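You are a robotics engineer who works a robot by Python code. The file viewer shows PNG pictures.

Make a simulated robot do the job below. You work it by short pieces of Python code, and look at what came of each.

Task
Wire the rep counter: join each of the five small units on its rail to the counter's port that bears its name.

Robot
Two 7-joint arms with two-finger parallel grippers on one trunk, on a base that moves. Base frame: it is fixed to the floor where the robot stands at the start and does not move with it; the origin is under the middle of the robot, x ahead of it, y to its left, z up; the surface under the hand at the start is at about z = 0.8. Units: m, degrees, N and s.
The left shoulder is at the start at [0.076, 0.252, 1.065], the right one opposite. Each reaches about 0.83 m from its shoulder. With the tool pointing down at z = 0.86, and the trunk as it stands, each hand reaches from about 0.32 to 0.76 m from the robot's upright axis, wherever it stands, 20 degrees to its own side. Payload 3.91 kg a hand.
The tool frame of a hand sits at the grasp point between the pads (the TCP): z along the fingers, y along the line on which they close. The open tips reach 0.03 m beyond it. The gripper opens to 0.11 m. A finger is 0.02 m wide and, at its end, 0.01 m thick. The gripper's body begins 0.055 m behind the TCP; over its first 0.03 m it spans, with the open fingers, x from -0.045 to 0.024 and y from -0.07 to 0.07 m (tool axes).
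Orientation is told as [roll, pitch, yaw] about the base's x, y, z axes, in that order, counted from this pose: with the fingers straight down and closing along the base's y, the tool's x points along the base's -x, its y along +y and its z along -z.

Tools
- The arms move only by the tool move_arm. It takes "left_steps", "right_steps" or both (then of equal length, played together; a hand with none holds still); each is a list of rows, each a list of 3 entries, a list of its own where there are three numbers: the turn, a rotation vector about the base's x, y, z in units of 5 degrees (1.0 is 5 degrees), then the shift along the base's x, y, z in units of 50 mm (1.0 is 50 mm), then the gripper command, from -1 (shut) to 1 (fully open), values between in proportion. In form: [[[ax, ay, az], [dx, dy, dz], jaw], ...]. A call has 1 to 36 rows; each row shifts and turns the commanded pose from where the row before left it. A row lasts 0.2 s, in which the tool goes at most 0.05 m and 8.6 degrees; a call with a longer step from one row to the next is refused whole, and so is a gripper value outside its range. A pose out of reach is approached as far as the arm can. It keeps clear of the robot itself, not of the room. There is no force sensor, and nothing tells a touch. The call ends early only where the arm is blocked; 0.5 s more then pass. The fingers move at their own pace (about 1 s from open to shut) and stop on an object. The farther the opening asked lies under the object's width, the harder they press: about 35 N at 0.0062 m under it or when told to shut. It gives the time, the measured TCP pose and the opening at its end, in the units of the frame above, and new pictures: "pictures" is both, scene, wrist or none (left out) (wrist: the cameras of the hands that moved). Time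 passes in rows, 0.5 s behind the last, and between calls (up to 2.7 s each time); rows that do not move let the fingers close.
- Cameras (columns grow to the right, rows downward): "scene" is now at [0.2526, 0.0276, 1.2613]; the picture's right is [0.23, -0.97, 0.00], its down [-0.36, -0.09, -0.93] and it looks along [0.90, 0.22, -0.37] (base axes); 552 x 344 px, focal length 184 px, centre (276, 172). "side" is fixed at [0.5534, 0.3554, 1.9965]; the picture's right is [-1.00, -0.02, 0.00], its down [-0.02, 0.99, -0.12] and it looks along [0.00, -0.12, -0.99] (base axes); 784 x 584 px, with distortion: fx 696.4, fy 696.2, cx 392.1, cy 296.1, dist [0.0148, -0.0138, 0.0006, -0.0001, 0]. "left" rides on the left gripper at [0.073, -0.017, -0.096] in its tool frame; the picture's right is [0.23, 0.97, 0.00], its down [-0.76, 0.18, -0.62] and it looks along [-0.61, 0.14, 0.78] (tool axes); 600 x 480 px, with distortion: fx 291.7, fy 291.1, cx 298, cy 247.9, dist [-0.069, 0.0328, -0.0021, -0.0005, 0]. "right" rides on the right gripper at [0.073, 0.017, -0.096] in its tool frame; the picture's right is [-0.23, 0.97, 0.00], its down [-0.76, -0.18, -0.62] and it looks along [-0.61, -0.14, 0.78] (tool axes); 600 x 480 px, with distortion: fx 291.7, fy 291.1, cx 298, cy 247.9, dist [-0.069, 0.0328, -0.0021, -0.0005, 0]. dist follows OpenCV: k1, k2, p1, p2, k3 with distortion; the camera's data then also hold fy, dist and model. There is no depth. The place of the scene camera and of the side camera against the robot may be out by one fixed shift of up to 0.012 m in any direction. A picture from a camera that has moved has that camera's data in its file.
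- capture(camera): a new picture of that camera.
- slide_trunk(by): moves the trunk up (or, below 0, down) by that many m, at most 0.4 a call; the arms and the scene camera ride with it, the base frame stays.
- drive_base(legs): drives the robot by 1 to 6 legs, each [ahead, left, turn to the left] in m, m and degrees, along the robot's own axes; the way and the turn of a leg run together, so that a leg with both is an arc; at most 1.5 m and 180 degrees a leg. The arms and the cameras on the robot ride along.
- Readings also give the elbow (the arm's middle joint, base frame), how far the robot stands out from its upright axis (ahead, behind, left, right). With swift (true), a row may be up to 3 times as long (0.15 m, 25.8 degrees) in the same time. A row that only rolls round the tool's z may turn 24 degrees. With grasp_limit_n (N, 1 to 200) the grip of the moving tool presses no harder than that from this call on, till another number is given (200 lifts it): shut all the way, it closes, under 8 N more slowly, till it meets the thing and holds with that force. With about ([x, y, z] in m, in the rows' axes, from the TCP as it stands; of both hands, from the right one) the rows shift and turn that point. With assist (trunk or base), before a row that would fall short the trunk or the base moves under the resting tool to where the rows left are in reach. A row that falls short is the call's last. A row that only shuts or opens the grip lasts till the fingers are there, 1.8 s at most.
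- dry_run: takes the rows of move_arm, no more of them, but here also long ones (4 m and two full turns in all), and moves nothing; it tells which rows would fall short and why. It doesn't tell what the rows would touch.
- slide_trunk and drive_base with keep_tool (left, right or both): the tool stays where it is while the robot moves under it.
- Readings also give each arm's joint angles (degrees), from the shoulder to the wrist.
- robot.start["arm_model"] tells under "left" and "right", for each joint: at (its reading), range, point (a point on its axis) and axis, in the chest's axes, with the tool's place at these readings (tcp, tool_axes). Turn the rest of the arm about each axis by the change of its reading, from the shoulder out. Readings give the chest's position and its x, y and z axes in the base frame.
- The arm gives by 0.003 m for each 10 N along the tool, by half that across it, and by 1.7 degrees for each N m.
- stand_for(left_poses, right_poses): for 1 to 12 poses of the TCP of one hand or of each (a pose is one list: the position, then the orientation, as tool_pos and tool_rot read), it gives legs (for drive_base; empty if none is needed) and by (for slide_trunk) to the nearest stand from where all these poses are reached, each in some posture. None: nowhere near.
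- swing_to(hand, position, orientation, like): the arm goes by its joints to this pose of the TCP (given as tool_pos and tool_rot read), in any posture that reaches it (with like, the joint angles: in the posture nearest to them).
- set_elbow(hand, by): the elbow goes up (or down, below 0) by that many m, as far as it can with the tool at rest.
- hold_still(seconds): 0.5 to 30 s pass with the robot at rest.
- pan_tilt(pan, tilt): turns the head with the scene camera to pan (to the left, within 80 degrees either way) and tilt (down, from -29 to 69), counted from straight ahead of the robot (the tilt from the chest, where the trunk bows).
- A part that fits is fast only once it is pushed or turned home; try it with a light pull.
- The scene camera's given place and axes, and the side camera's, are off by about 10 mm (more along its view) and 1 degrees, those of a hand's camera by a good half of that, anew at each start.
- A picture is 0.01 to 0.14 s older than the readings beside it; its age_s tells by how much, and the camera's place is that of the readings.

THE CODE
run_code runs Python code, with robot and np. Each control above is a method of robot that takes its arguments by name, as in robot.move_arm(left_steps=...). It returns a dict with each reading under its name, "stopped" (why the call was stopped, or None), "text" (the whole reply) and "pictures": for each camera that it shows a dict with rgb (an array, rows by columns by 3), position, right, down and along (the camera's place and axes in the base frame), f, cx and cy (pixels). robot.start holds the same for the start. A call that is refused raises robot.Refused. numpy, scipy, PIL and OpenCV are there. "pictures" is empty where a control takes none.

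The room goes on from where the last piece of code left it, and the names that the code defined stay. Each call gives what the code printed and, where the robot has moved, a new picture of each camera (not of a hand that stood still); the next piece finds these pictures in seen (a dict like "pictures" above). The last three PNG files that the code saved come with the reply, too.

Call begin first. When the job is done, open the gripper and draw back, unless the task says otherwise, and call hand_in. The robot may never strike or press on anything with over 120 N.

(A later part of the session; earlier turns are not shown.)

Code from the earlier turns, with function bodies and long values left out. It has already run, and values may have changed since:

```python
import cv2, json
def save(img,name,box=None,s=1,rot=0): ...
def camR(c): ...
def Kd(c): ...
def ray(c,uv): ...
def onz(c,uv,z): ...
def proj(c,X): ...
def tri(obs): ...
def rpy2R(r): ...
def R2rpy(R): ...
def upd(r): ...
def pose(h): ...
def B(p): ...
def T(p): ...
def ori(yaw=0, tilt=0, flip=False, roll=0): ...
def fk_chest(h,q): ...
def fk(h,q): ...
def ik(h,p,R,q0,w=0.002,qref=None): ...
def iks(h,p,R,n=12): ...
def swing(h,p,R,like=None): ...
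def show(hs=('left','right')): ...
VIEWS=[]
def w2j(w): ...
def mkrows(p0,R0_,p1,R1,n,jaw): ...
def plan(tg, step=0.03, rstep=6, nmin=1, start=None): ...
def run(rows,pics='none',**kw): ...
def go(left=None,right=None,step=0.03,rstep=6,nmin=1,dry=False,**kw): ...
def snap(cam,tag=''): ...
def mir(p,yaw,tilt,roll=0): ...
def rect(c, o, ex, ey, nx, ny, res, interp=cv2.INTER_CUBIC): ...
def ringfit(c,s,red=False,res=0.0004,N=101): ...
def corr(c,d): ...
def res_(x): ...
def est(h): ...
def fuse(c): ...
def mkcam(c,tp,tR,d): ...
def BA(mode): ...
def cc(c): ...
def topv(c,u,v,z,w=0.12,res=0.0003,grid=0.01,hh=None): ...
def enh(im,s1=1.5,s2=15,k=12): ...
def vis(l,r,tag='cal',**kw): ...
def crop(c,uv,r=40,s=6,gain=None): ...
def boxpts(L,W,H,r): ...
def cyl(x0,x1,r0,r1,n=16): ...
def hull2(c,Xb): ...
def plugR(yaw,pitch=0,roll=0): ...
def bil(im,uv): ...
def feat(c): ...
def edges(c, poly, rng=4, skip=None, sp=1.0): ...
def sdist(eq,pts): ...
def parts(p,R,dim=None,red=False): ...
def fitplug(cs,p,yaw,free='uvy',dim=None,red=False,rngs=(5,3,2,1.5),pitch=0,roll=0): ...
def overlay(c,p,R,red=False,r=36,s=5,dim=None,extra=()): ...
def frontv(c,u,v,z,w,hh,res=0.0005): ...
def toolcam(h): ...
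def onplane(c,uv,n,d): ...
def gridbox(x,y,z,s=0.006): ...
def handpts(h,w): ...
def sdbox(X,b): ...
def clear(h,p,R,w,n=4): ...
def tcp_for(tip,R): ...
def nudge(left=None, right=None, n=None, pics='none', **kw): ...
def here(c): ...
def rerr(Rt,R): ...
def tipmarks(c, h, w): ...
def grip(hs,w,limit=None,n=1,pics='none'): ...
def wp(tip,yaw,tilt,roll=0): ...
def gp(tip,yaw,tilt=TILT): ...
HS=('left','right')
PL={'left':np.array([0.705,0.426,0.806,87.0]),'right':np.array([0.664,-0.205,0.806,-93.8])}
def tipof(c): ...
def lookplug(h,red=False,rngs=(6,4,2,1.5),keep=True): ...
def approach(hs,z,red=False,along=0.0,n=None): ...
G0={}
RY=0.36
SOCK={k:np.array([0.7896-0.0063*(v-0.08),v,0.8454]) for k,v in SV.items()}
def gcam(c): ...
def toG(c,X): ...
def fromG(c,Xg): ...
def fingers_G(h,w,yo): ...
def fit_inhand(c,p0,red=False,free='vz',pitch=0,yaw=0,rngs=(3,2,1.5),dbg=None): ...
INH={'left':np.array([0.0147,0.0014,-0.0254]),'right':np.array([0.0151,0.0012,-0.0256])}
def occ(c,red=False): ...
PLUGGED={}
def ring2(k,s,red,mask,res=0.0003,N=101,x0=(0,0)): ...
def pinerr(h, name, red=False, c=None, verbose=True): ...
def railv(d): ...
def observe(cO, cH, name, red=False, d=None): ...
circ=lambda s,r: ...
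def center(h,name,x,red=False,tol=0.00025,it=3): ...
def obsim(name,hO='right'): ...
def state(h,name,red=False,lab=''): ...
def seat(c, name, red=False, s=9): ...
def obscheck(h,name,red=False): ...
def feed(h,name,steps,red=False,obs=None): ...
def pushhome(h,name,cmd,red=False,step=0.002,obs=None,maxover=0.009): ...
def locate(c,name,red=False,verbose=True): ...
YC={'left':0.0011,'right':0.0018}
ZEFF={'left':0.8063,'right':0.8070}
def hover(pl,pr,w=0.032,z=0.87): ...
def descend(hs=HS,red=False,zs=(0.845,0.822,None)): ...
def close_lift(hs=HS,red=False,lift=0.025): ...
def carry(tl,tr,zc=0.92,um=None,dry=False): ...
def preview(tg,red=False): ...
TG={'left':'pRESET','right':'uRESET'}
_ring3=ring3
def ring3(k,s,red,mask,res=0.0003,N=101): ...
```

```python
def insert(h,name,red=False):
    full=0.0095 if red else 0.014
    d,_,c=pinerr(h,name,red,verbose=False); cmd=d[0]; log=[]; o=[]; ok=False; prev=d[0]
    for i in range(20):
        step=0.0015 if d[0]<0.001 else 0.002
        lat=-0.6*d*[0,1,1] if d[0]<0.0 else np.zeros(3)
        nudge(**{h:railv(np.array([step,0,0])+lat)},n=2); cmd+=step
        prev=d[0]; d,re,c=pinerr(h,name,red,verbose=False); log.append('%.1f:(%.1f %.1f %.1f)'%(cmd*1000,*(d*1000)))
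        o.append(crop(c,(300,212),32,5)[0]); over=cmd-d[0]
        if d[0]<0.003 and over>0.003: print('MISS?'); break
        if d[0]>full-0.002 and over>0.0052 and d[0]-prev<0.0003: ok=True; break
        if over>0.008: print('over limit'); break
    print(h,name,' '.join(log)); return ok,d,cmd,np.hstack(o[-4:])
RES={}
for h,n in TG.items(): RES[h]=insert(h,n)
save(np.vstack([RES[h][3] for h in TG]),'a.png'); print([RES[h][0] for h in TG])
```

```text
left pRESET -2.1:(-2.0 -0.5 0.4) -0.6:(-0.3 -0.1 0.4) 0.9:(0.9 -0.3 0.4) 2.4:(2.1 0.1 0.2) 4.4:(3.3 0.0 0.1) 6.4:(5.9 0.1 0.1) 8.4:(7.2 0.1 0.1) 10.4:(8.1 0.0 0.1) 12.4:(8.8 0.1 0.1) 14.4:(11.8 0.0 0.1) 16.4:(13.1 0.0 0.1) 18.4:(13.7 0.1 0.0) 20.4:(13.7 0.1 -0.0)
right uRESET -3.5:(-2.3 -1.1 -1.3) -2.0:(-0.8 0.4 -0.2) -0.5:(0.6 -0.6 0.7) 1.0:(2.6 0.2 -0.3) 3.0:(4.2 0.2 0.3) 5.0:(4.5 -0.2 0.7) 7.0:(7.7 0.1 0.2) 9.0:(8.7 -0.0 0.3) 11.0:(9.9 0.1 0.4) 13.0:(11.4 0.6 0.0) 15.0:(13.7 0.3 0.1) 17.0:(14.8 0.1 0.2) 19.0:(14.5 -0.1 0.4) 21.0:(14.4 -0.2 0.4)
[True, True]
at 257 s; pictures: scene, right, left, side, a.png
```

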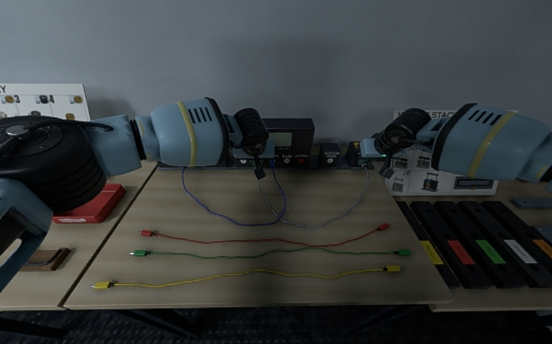

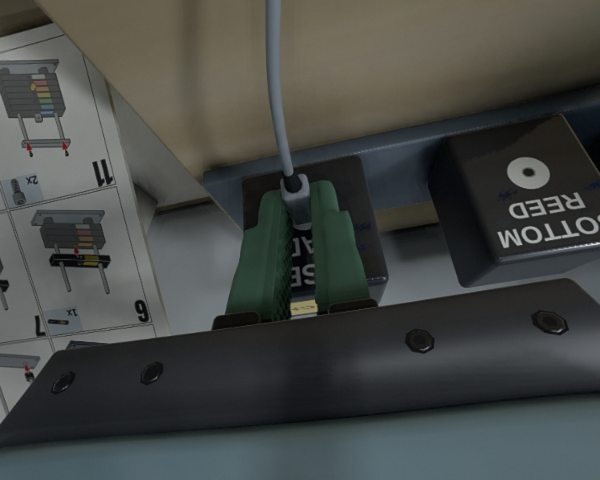

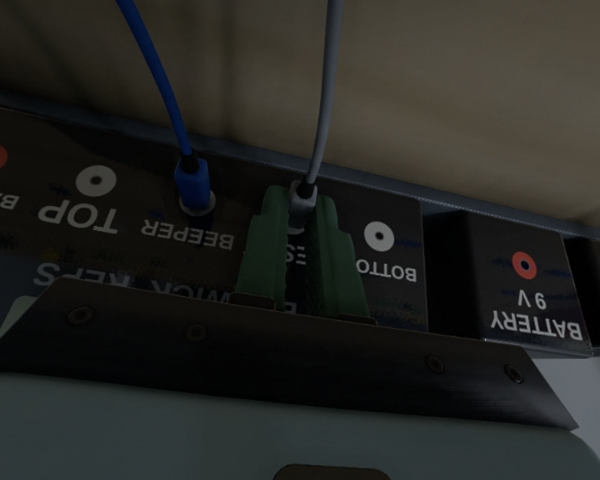

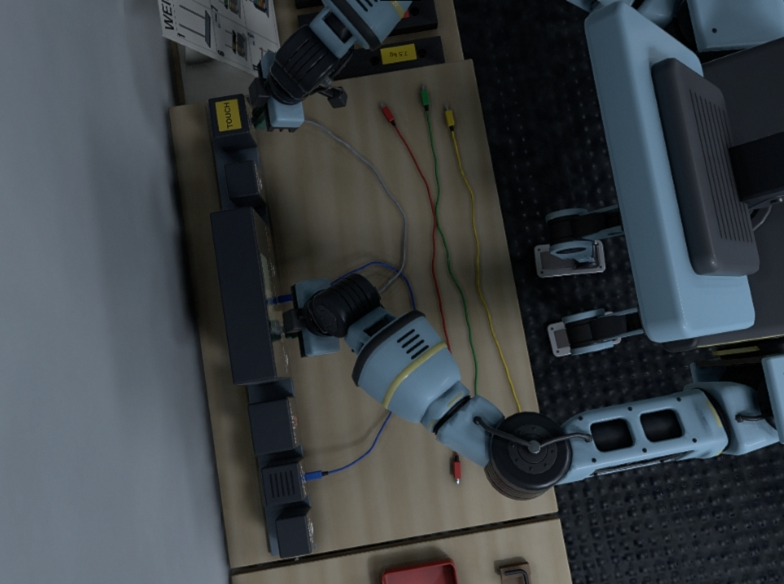

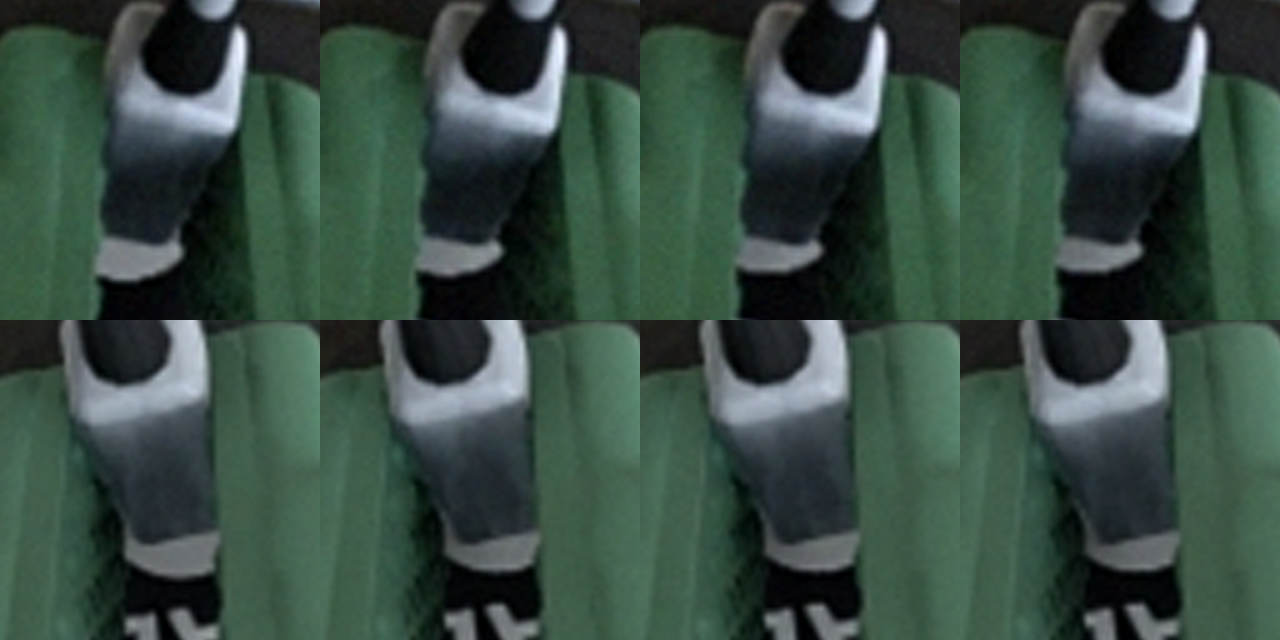

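```python
def finish(tg,colour,red=False):
    hs=list(tg)
    nudge(**{h:railv((-(RES[h][2]-RES[h][1][0])+0.0003,0,0)) for h in hs},n=3)
    for h in hs: print(h,'relaxed',(pinerr(h,tg[h],red,verbose=False)[0]*1000).round(2))
    grip(hs,0,limit=2.5,n=2)
    nudge(**{h:railv((-0.004,0,0)) for h in hs},n=3)
    for h in hs: print(h,'pulled',(pinerr(h,tg[h],red,verbose=False)[0]*1000).round(2))
    grip(hs,0.026,limit=200,n=2)
    for h in hs: PLUGGED[tg[h]]=colour
    nudge(**{h:(-0.01,0,0.05) for h in hs},n=5)
    save(np.hstack([seat(snap(h,'seat'),tg[h],red) for h in hs]),'a.png')
finish(TG,'grey')
```

```text
left relaxed [13.74  0.08  0.07]
right relaxed [14.67 -0.04  0.32]
left pulled [13.67  0.1   0.16]
right pulled [16.34  0.14 -0.94]
pRESET seat offset mm [0.28 0.32 0.  ] e 0.69
uRESET seat offset mm [0.09 0.26 0.  ] e 0.34
at 262 s; pictures: scene, right, left, side, a.png
```

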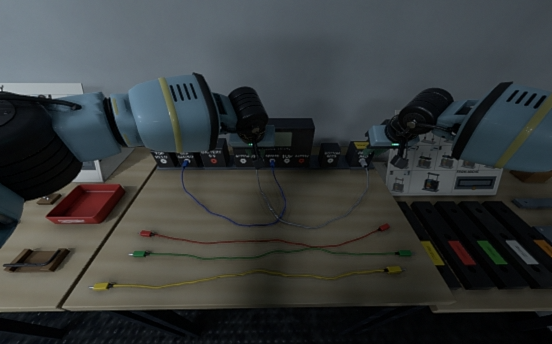

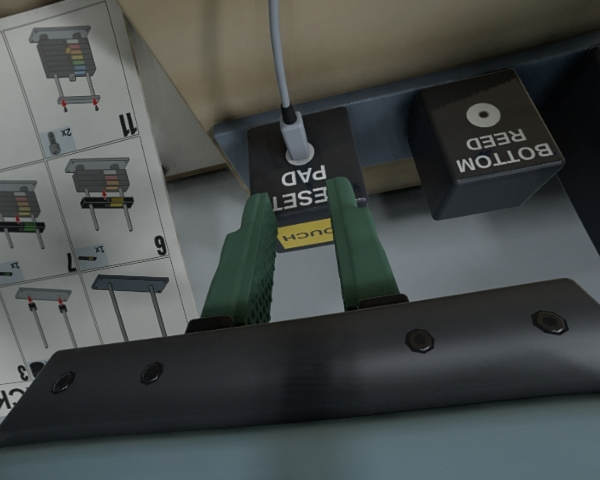

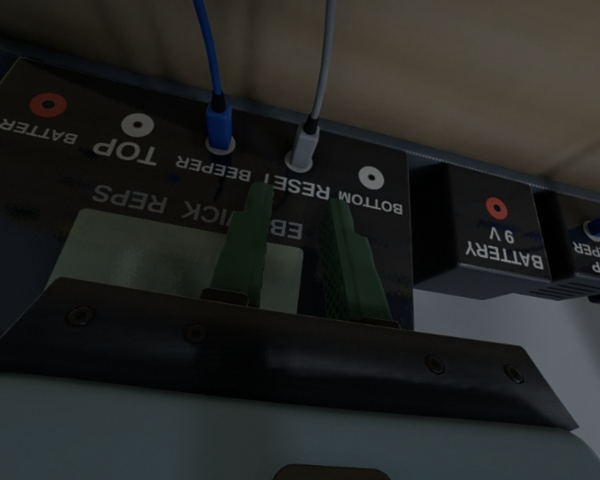

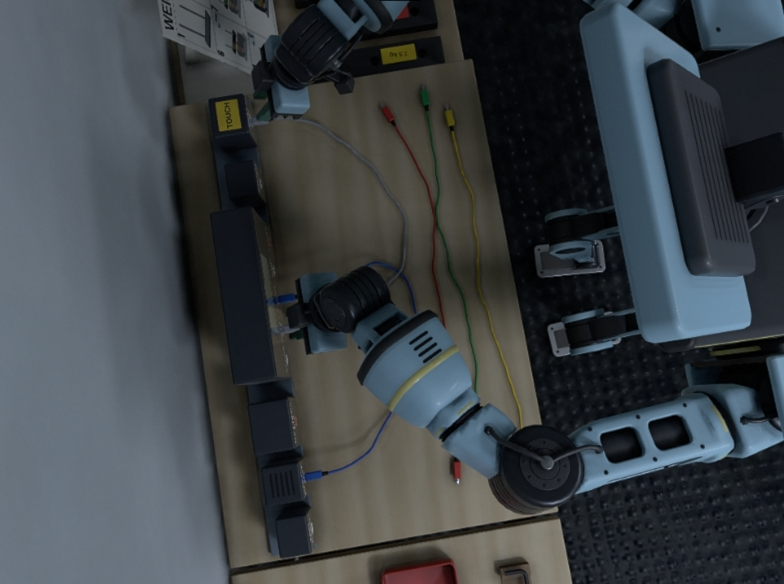

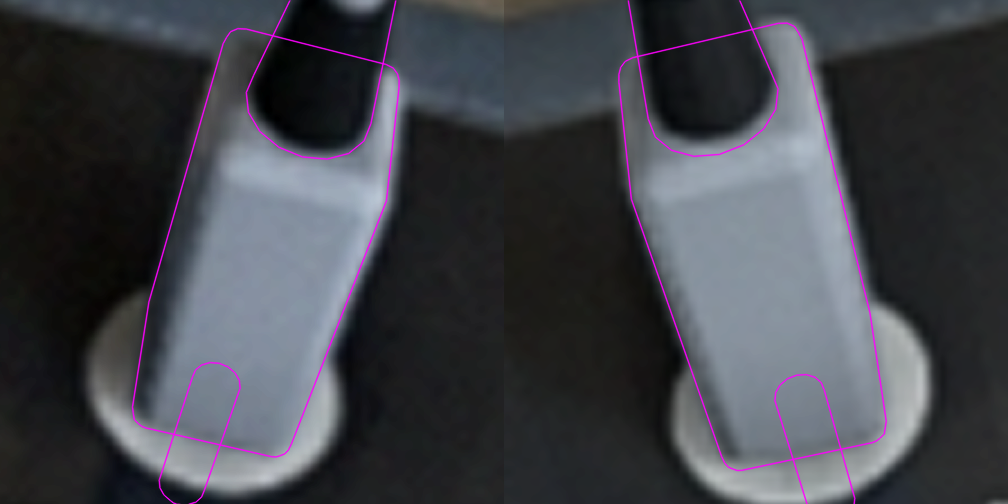

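```python
def colmask(im,col):
    f=cv2.GaussianBlur(np.asarray(im).astype(np.float32),(0,0),0.7); r,g,b=f[...,0],f[...,1],f[...,2]; s=r+g+b+6
    if col=='red': return r/s>0.52
    if col=='green': return (g/s>0.47)
    if col=='yellow': return (b/s<0.17)&(g/s>0.35)&(r/s>0.38)
def findplug(k,guess,col,span=0.02):
    kk=dict(k); kk['rgb']=(colmask(k['rgb'],col)*255).astype(np.uint8)
    m=rect(kk,(guess[0],guess[1],0.808),(0,-1,0),(-1,0,0),161,161,0.0005,cv2.INTER_LINEAR)>127
    m=cv2.morphologyEx(m.astype(np.uint8),cv2.MORPH_OPEN,cv2.getStructuringElement(cv2.MORPH_ELLIPSE,(17,17)))
    n,lab,st,ce=cv2.connectedComponentsWithStats(m)
    if n<2: print('not found'); return None
    i=1+np.argmin(np.linalg.norm(ce[1:]-80,axis=1)); u=guess[0]-(ce[i,1]-80)*0.0005; v=guess[1]-(ce[i,0]-80)*0.0005
    best=None
    for dy in (-12,0,12):
        vv,e=fitplug([k],(u,v,ZEFF[k['cam']]),guess[2]+dy,red=col=='red',rngs=(5,3,2,1.5))
        if best is None or e<best[1]: best=(vv,e)
    return best
cl=[x for x in VIEWS if x['tag']=='plug' and x['cam']=='left'][-4];cr=[x for x in VIEWS if x['tag']=='plug' and x['cam']=='right'][-4]
EST={}
for col,gl,gr in (('red',(0.538,0.40,88),(0.553,-0.215,-63)),('green',(0.49,0.39,88),(0.49,-0.25,-90)),('yellow',(0.41,0.44,90),(0.45,-0.21,-90))):
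    for c,g in ((cl,gl),(cr,gr)):
        try:
            r=findplug(cc(c),g,col); print(col,c['cam'],r and (r[0][:4],r[1])); 
            if r: EST[col,c['cam']]=r[0][[0,1,3]]
        except Exception as ex: print(col,c['cam'],'fail',ex)
S2=robot.start['pictures']['side']
for nm,uv in dict(blueL=(361.5,499),blueR=(330,132),greyL=(413.5,462),greyR=(361,101),redL=(457,468),redR=(388,113),greenL=(486.5,458),greenR=(424.5,97),yelL=(532,478),yelR=(449,118)).items(): print(nm,T(onz(S2,uv,0.808)))
```

```text
red left (array([ 0.5451,  0.3941,  0.8063, 80.5211]), np.float64(0.19226463666518612))
red right (array([  0.5587,  -0.2232,   0.807 , -66.8679]), np.float64(0.40323446280947906))
green left (array([ 0.493 ,  0.3849,  0.8063, 90.0458]), np.float64(0.0981052508689686))
green right (array([  0.489 ,  -0.2421,   0.807 , -90.1456]), np.float64(0.2904280768742815))
yellow left (array([ 0.4251,  0.4288,  0.8063, 92.6989]), np.float64(0.17884247609265458))
not found
yellow right None
blueL [0.6936 0.4323 0.808 ]
blueR [ 0.6473 -0.1996  0.808 ]
greyL [0.5984 0.3875 0.808 ]
greyR [ 0.5842 -0.2468  0.808 ]
redL [0.5285 0.4091 0.808 ]
redR [ 0.5405 -0.2171  0.808 ]
greenL [0.477  0.4012 0.808 ]
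greenR [ 0.4717 -0.2354  0.808 ]
yelL [0.4083 0.4457 0.808 ]
yelR [ 0.4356 -0.1901  0.808 ]
at 262 s; pictures: none, as the robot has not moved
```

```python
hover(EST['red','left'],EST['red','right'])
t=[]
for h in HS:
    c=snap(h,'plug'); v,e=findplug(cc(c),PL[h][[0,1,3]],'red'); PL[h]=v[:4]; print(h,v[:4],e); t.append(overlay(cc(c),v[:3],plugR(*v[3:6]),True,r=34,s=7))
save(np.hstack(t),'a.png')
```

```text
off left [ 2.7 -0.4  0.2] [0.11 0.07 0.13]
 off right [0.1 1.5 1.3] [ 0.07 -0.16  0.17]
left T [0.5455 0.3799 0.8944] rpy [  0.1 -30.1  80.6] w 0.0318 q [143.4, 43.6, -116.9, 116.7, -96.2, 98.9, -29.8] elb [0.3911 0.5503 1.1476]
right T [ 0.5533 -0.2088  0.8955] rpy [  0.2 -30.  -66.8] w 0.0317 q [142.2, 46.9, -115.0, 119.6, -103.8, 96.4, -43.2] elb [ 0.3754 -0.3889  1.1354]
left [ 0.5401  0.4041  0.8063 82.1481] 0.21864588846437982
right [  0.5591  -0.2215   0.807  -69.0614] 0.25221252630680624
at 267 s; pictures: scene, right, left, side, a.png
```

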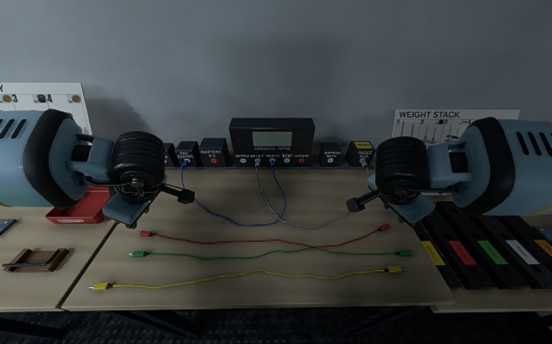

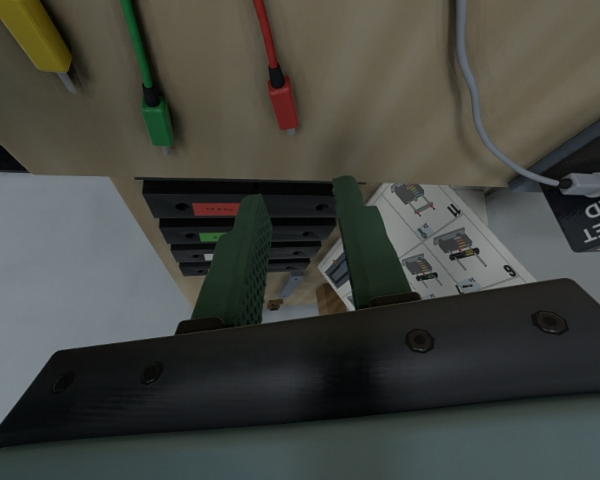

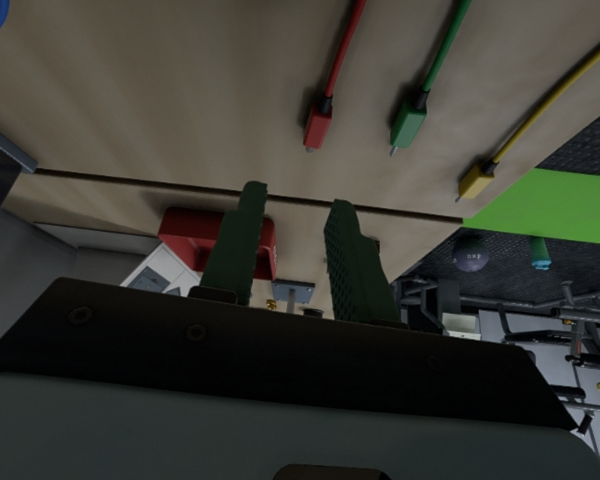

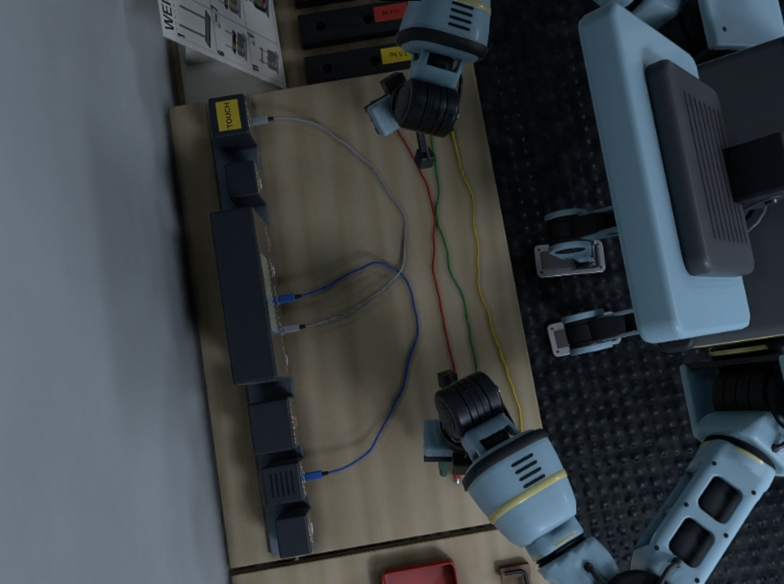

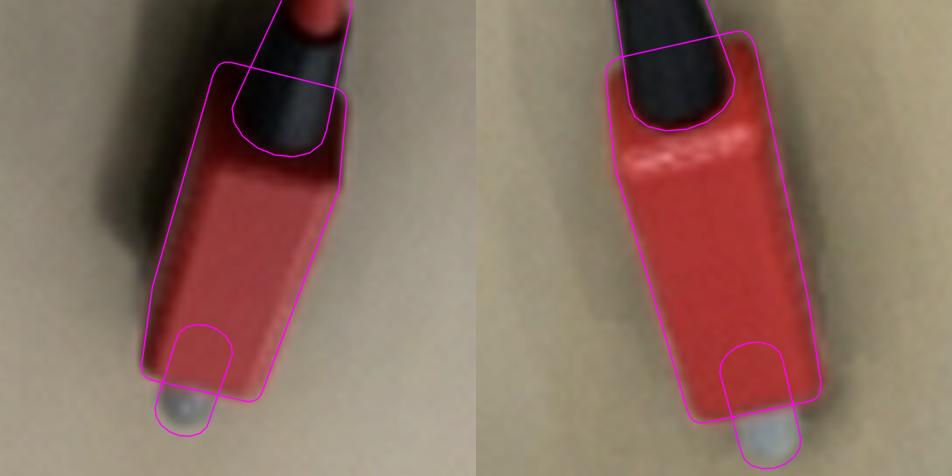

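```python
descend(red=True)
import shutil; shutil.copy('a.png','b.png')
ok=all(np.abs(toG(G0[h][0],G0[h][1][:3])-[0.0135,YC[h],-0.0248]).max()<0.003 for h in HS); print('ok',ok)
if ok: close_lift(red=True)
```

```text
left plug [ 0.5401  0.4039  0.8063 82.4329] e 0.25 tip [0.5452 0.3943 0.8708] rot [-0.07 -0.05  1.74]
right plug [  0.5591  -0.2215   0.807  -69.0858] e 0.27 tip [ 0.5608 -0.2221  0.8712] rot [-0.08  0.25 -2.42]
left plug [ 0.5397  0.4027  0.8063 82.5457] e 0.25 tip [0.5386 0.4042 0.8446] rot [ 0.01 -0.11  0.21]
right plug [  0.5589  -0.2218   0.807  -69.3491] e 0.42 tip [ 0.559  -0.2201  0.8434] rot [ 0.01  0.1  -0.17]
left plug [ 0.5408  0.4045  0.8063 82.0895] e 0.16 tip [0.5404 0.4031 0.8224] rot [-0.    0.39 -0.2 ]
right plug [  0.5595  -0.2232   0.807  -68.4379] e 0.24 tip [ 0.5583 -0.2233  0.8232] rot [0.01 0.11 0.7 ]
left plug [ 0.5406  0.4021  0.8063 82.1826] e 0.14 tip [0.5391 0.403  0.8059] rot [-0.06 -0.04 -0.56]
left G by last [ 0.0133 -0.0005 -0.0238] G by mean [ 0.0148  0.0001 -0.0238]
right plug [  0.559   -0.2221   0.807  -68.262 ] e 0.23 tip [ 0.5585 -0.2217  0.8076] rot [-0.01 -0.41  0.98]
right G by last [ 0.0145  0.0022 -0.0249] G by mean [ 0.0146  0.0023 -0.0249]
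ok True
widths [0.0106, 0.011]
left pre [ 0.014   0.0011 -0.0242] fit [ 0.014   0.001  -0.0232] e 0.31 pitch fit [-0.0237  0.     -2.6239]
right pre [ 0.0146  0.0018 -0.0249] fit [ 0.0146  0.0018 -0.0245] e 0.18 pitch fit [-0.0245  0.     -0.015 ]
widths [0.0106, 0.011] {'left': array([ 0.014 ,  0.0011, -0.0232]), 'right': array([ 0.0146,  0.0018, -0.0245])}
at 274 s; pictures: scene, right, left, side, b.png, a.png
```

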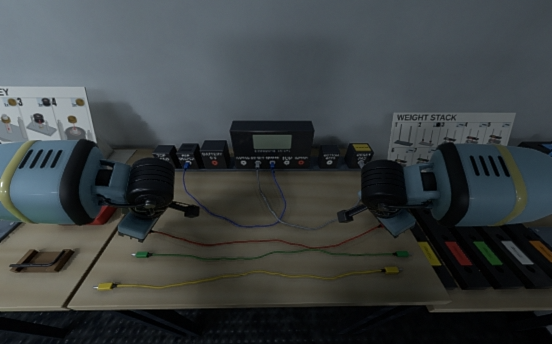

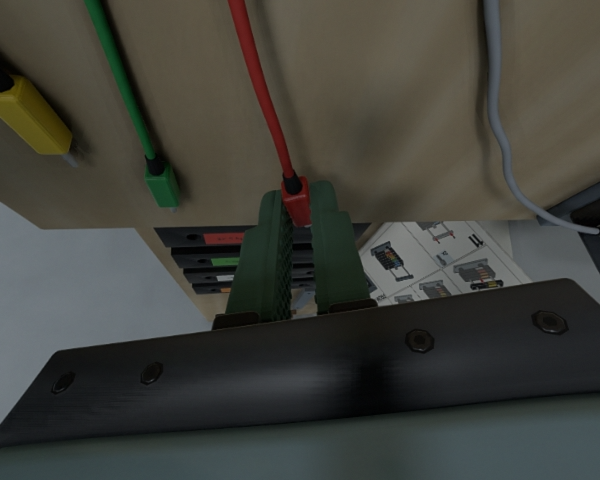

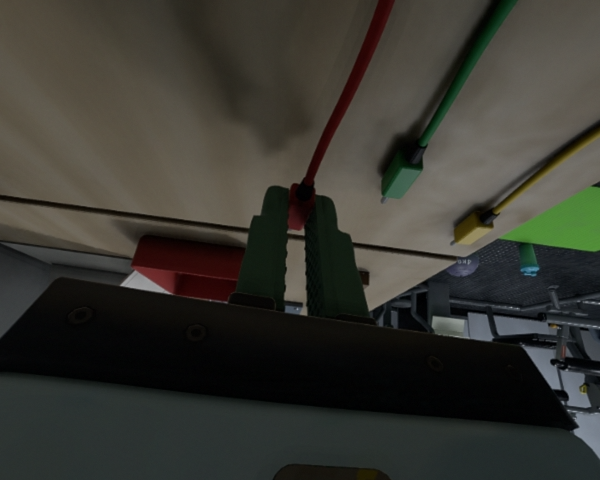

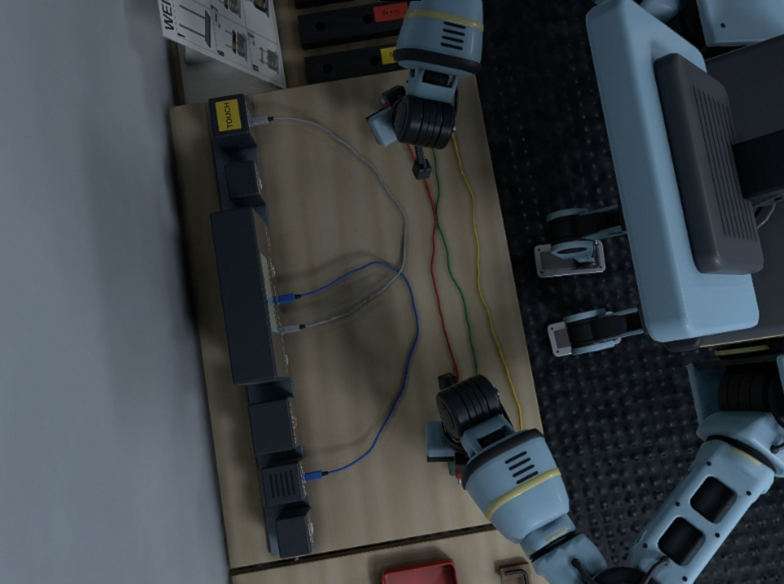

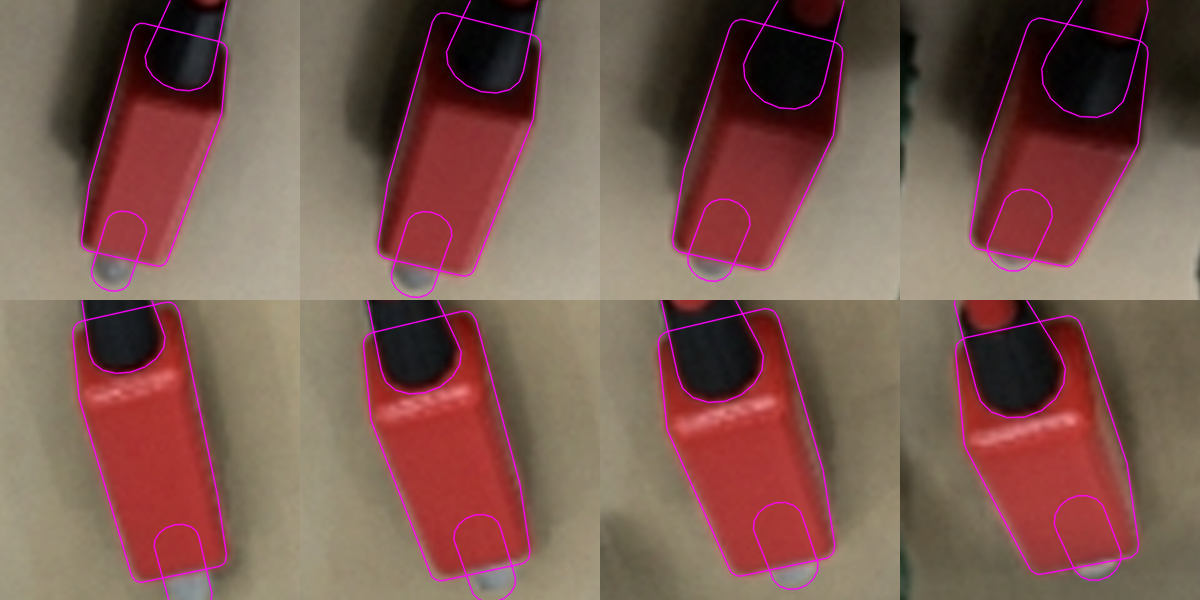

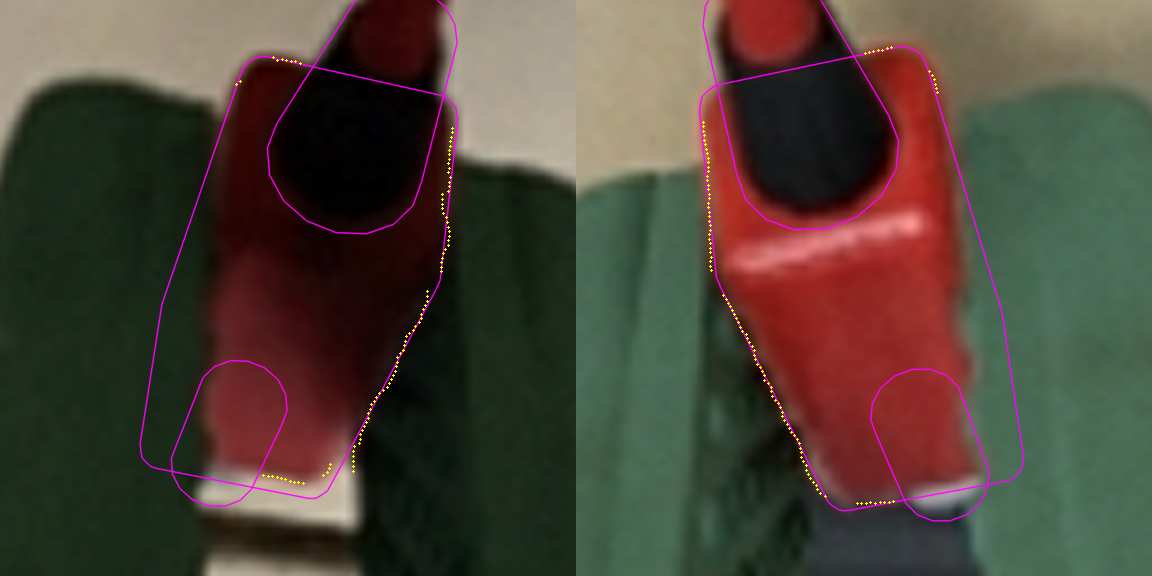

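```python
TG={'left':'uBATTERY','right':'pBATTERY'}
carry(TG['left'],TG['right'],zc=0.93,um=0.61)
def refit(red=False):
    t=[]
    for h in HS:
        c=snap(h,'held'); v,e,im=fit_inhand(c,INH[h],red,free='vzp'); t.append(im)
        v1,e1,_=fit_inhand(c,INH[h],red,free='vz')
        print(h,'INH',INH[h],'vz',v1[:3],'vzp',v[:3],'pitch %.1f e %.2f'%(v[4],e),'front z %.4f'%(v[2]+0.014*np.sin(np.radians(v[4]))))
    save(np.hstack(t),'a.png')
refit(True)
```

```text
every row is in reach
 off left [ 1.5 -1.1 -0.3] [-0.   -0.   -0.36]
 off right [-1.7  0.2  0.2] [-0.    0.2  -0.16]
left T [0.7125 0.2791 0.8889] rpy [ -0. -30.   0.] w 0.0106 q [134.6, 36.1, -110.3, 95.2, -108.8, 62.1, -113.3] elb [0.4278 0.5107 1.1229]
right T [ 0.7093 -0.0194  0.8894] rpy [ -0.  -29.8   0.2] w 0.011 q [132.8, 24.1, -108.0, 90.3, -109.1, 65.1, -107.3] elb [ 0.4519 -0.2745  1.1176]
left INH [ 0.014   0.0011 -0.0232] vz [ 0.014   0.0012 -0.0236] vzp [ 0.014   0.0012 -0.0234] pitch -1.1 e 0.19 front z -0.0237
right INH [ 0.0146  0.0018 -0.0245] vz [ 0.0146  0.0022 -0.0249] vzp [ 0.0146  0.0022 -0.0247] pitch -1.3 e 0.18 front z -0.0250
at 281 s; pictures: scene, right, left, side, a.png
```

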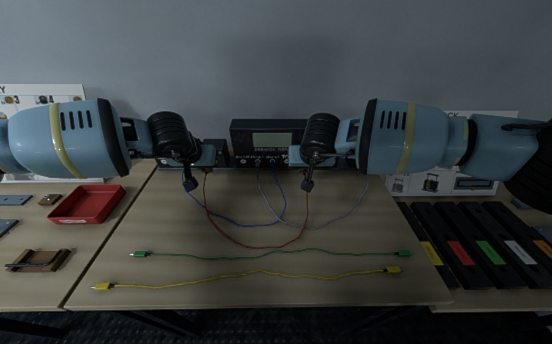

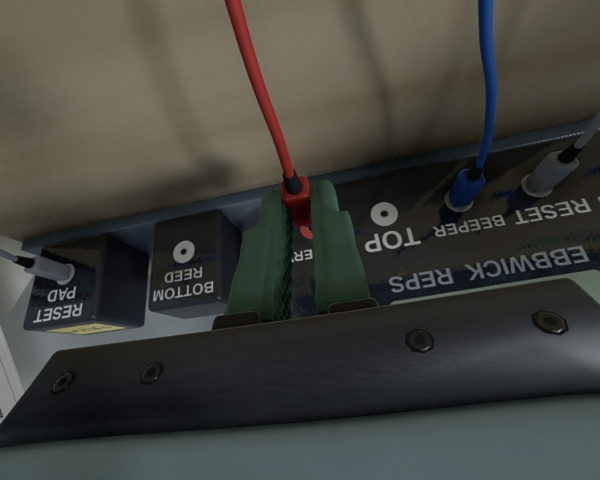

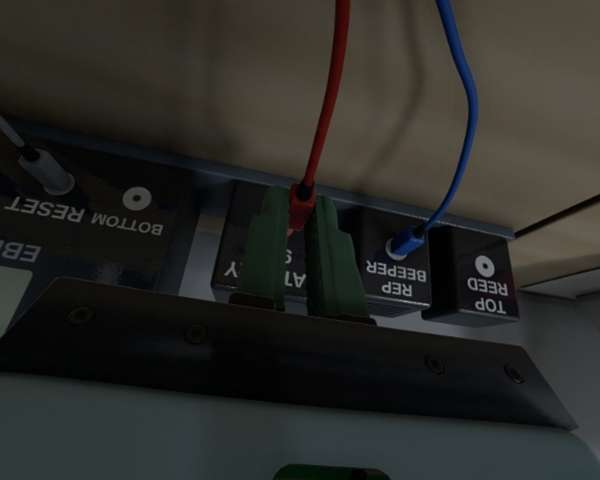

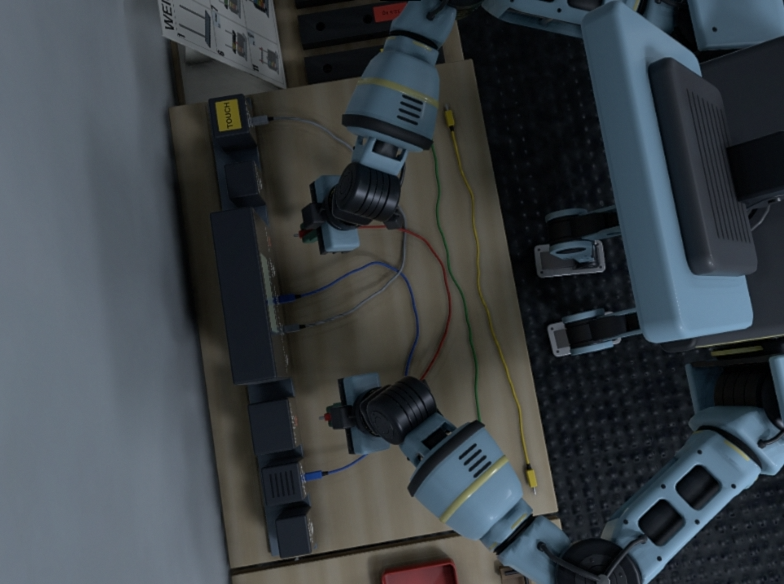

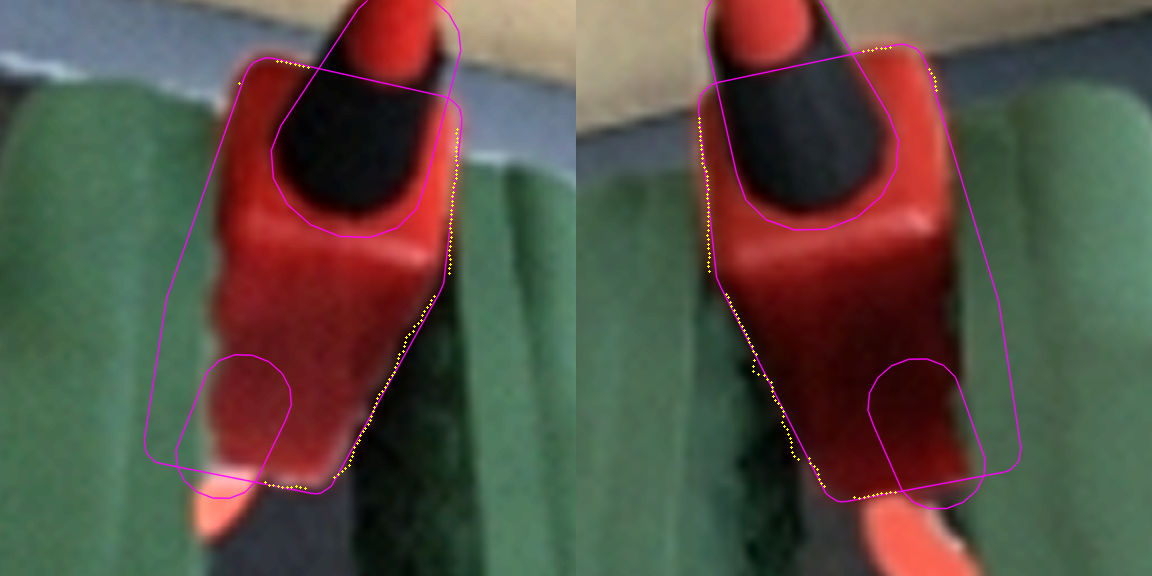

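```python
INH['left']=np.array([0.0138,0.0011,-0.0239]);INH['right']=np.array([0.0140,0.0018,-0.0246])
preview(TG,True)
for h,n in TG.items(): center(h,n,-0.003,True,it=4,tol=0.0004)
RES={}
for h,n in TG.items(): RES[h]=insert(h,n,True)
save(np.vstack([RES[h][3] for h in TG]),'a.png'); print([RES[h][0] for h in TG])
```

```text
rings [('uBEEPER', 0.53, [-0.43, 0.83]), ('uBATTERY', 0.51, [0.06, 0.94]), ('pBOTTOM', 1.0, [-0.05, 1.22])] e [-0.26  0.06 -0.86] chi 1.0
left uBATTERY pin-socket mm [-12.79  -4.39  -1.68] rot [ 0.03 -0.09 -0.19]
  rings [('pBEEPER', 0.5, [0.22, 0.49]), ('pTOP', 1.0, [0.28, 0.63]), ('pBATTERY', 0.79, [0.06, 0.75]), ('uBOTTOM', 1.0, [0.05, 0.99])] e [ 0.19 -0.13 -0.82] chi 0.7
right pBATTERY pin-socket mm [-13.03   4.14  -3.71] rot [-0.06  0.02 -0.32]
left at [-12.79  -4.39  -1.69] rot [ 0.03 -0.09 -0.19]
left at [-2.97  0.17 -0.5 ] rot [ 0.01 -0.12 -0.14]
left at [-2.98  0.12 -0.31] rot [ 0.01 -0.11 -0.14]
right at [-12.93   3.92  -3.4 ] rot [-0.06  0.03 -0.26]
right at [-3.44 -0.26 -0.28] rot [-0.1  -0.   -0.34]
left uBATTERY -1.5:(-1.9 0.2 -0.3) 0.0:(-0.4 -0.0 0.4) 1.5:(0.4 0.2 0.3) 3.0:(1.3 0.1 0.3) 5.0:(2.5 0.1 0.3) 7.0:(3.4 0.0 0.3) 9.0:(4.5 0.0 0.3) 11.0:(7.4 0.1 0.3) 13.0:(8.8 0.1 0.2) 15.0:(8.9 -0.0 0.1)
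right pBATTERY -3.0:(-2.0 -0.1 0.2) -1.5:(-0.4 0.2 -0.2) -0.0:(0.5 0.1 -0.2) 1.5:(1.6 0.0 -0.1) 3.5:(2.6 0.1 -0.2) 5.5:(3.7 -0.0 -0.1) 7.5:(5.0 0.0 -0.1) 9.5:(7.5 0.1 -0.2) 11.5:(9.2 0.1 -0.1) 13.5:(9.4 0.0 -0.2) 15.5:(9.5 -0.0 -0.2)
[True, True]
at 298 s; pictures: scene, right, left, side, b.png, a.png
```

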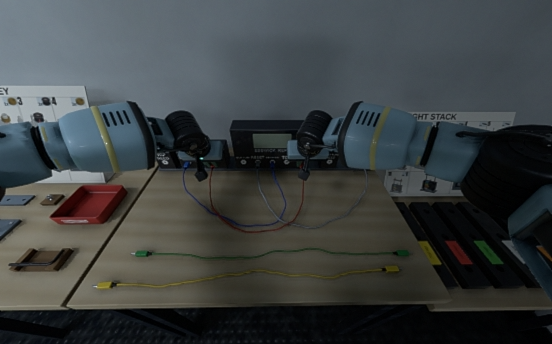

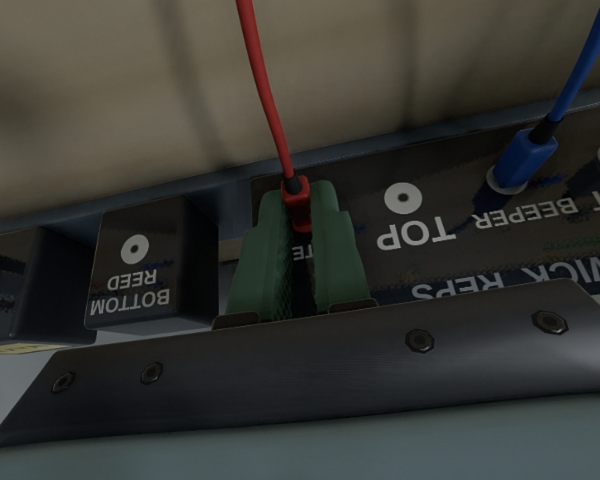

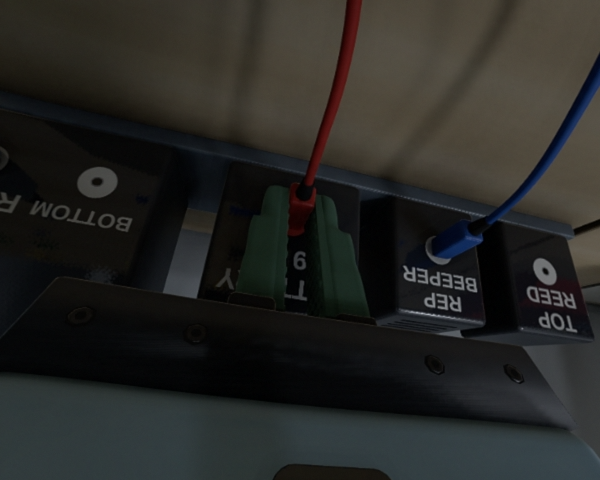

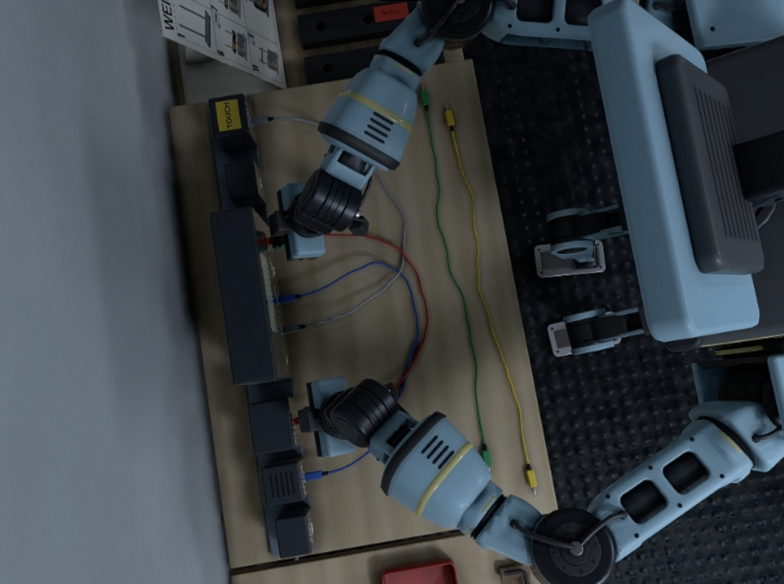

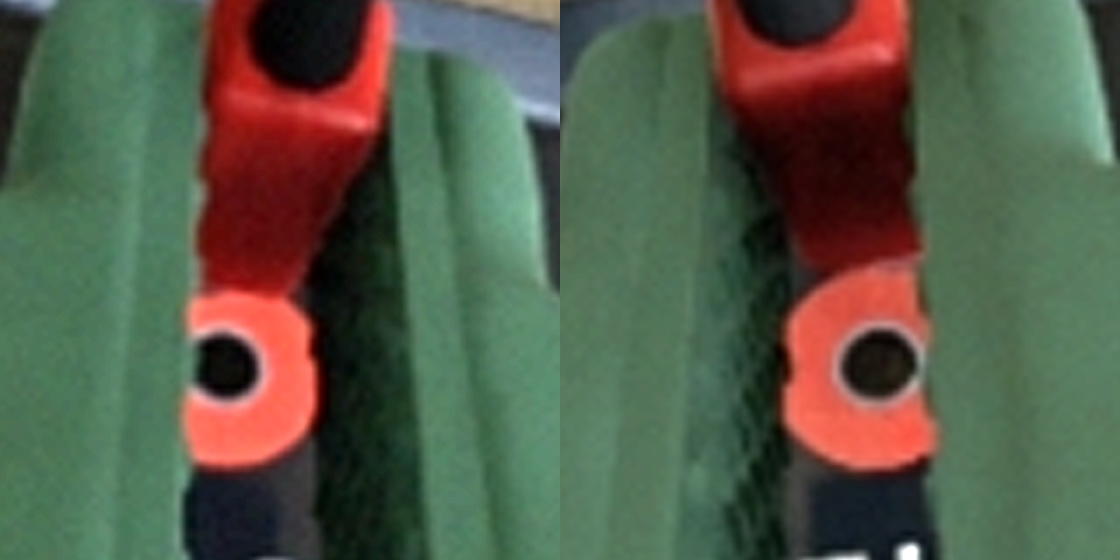

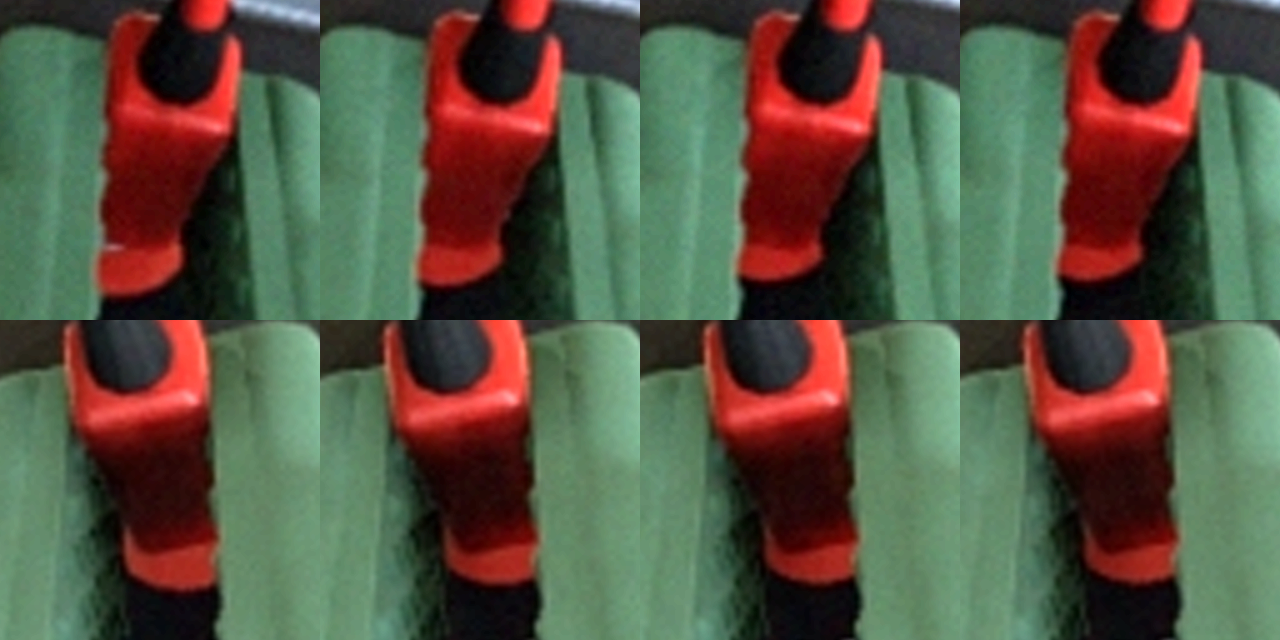

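```python
finish(TG,'red',True)
```

```text
left relaxed [8.93 0.08 0.2 ]
right relaxed [ 9.44  0.04 -0.13]
left pulled [8.22 0.24 0.04]
right pulled [10.3  -0.02 -0.41]
uBATTERY seat offset mm [-0.49  0.33  0.  ] e 0.24
pBATTERY seat offset mm [-0.03  0.18  0.  ] e 0.36
at 303 s; pictures: scene, right, left, side, a.png
```

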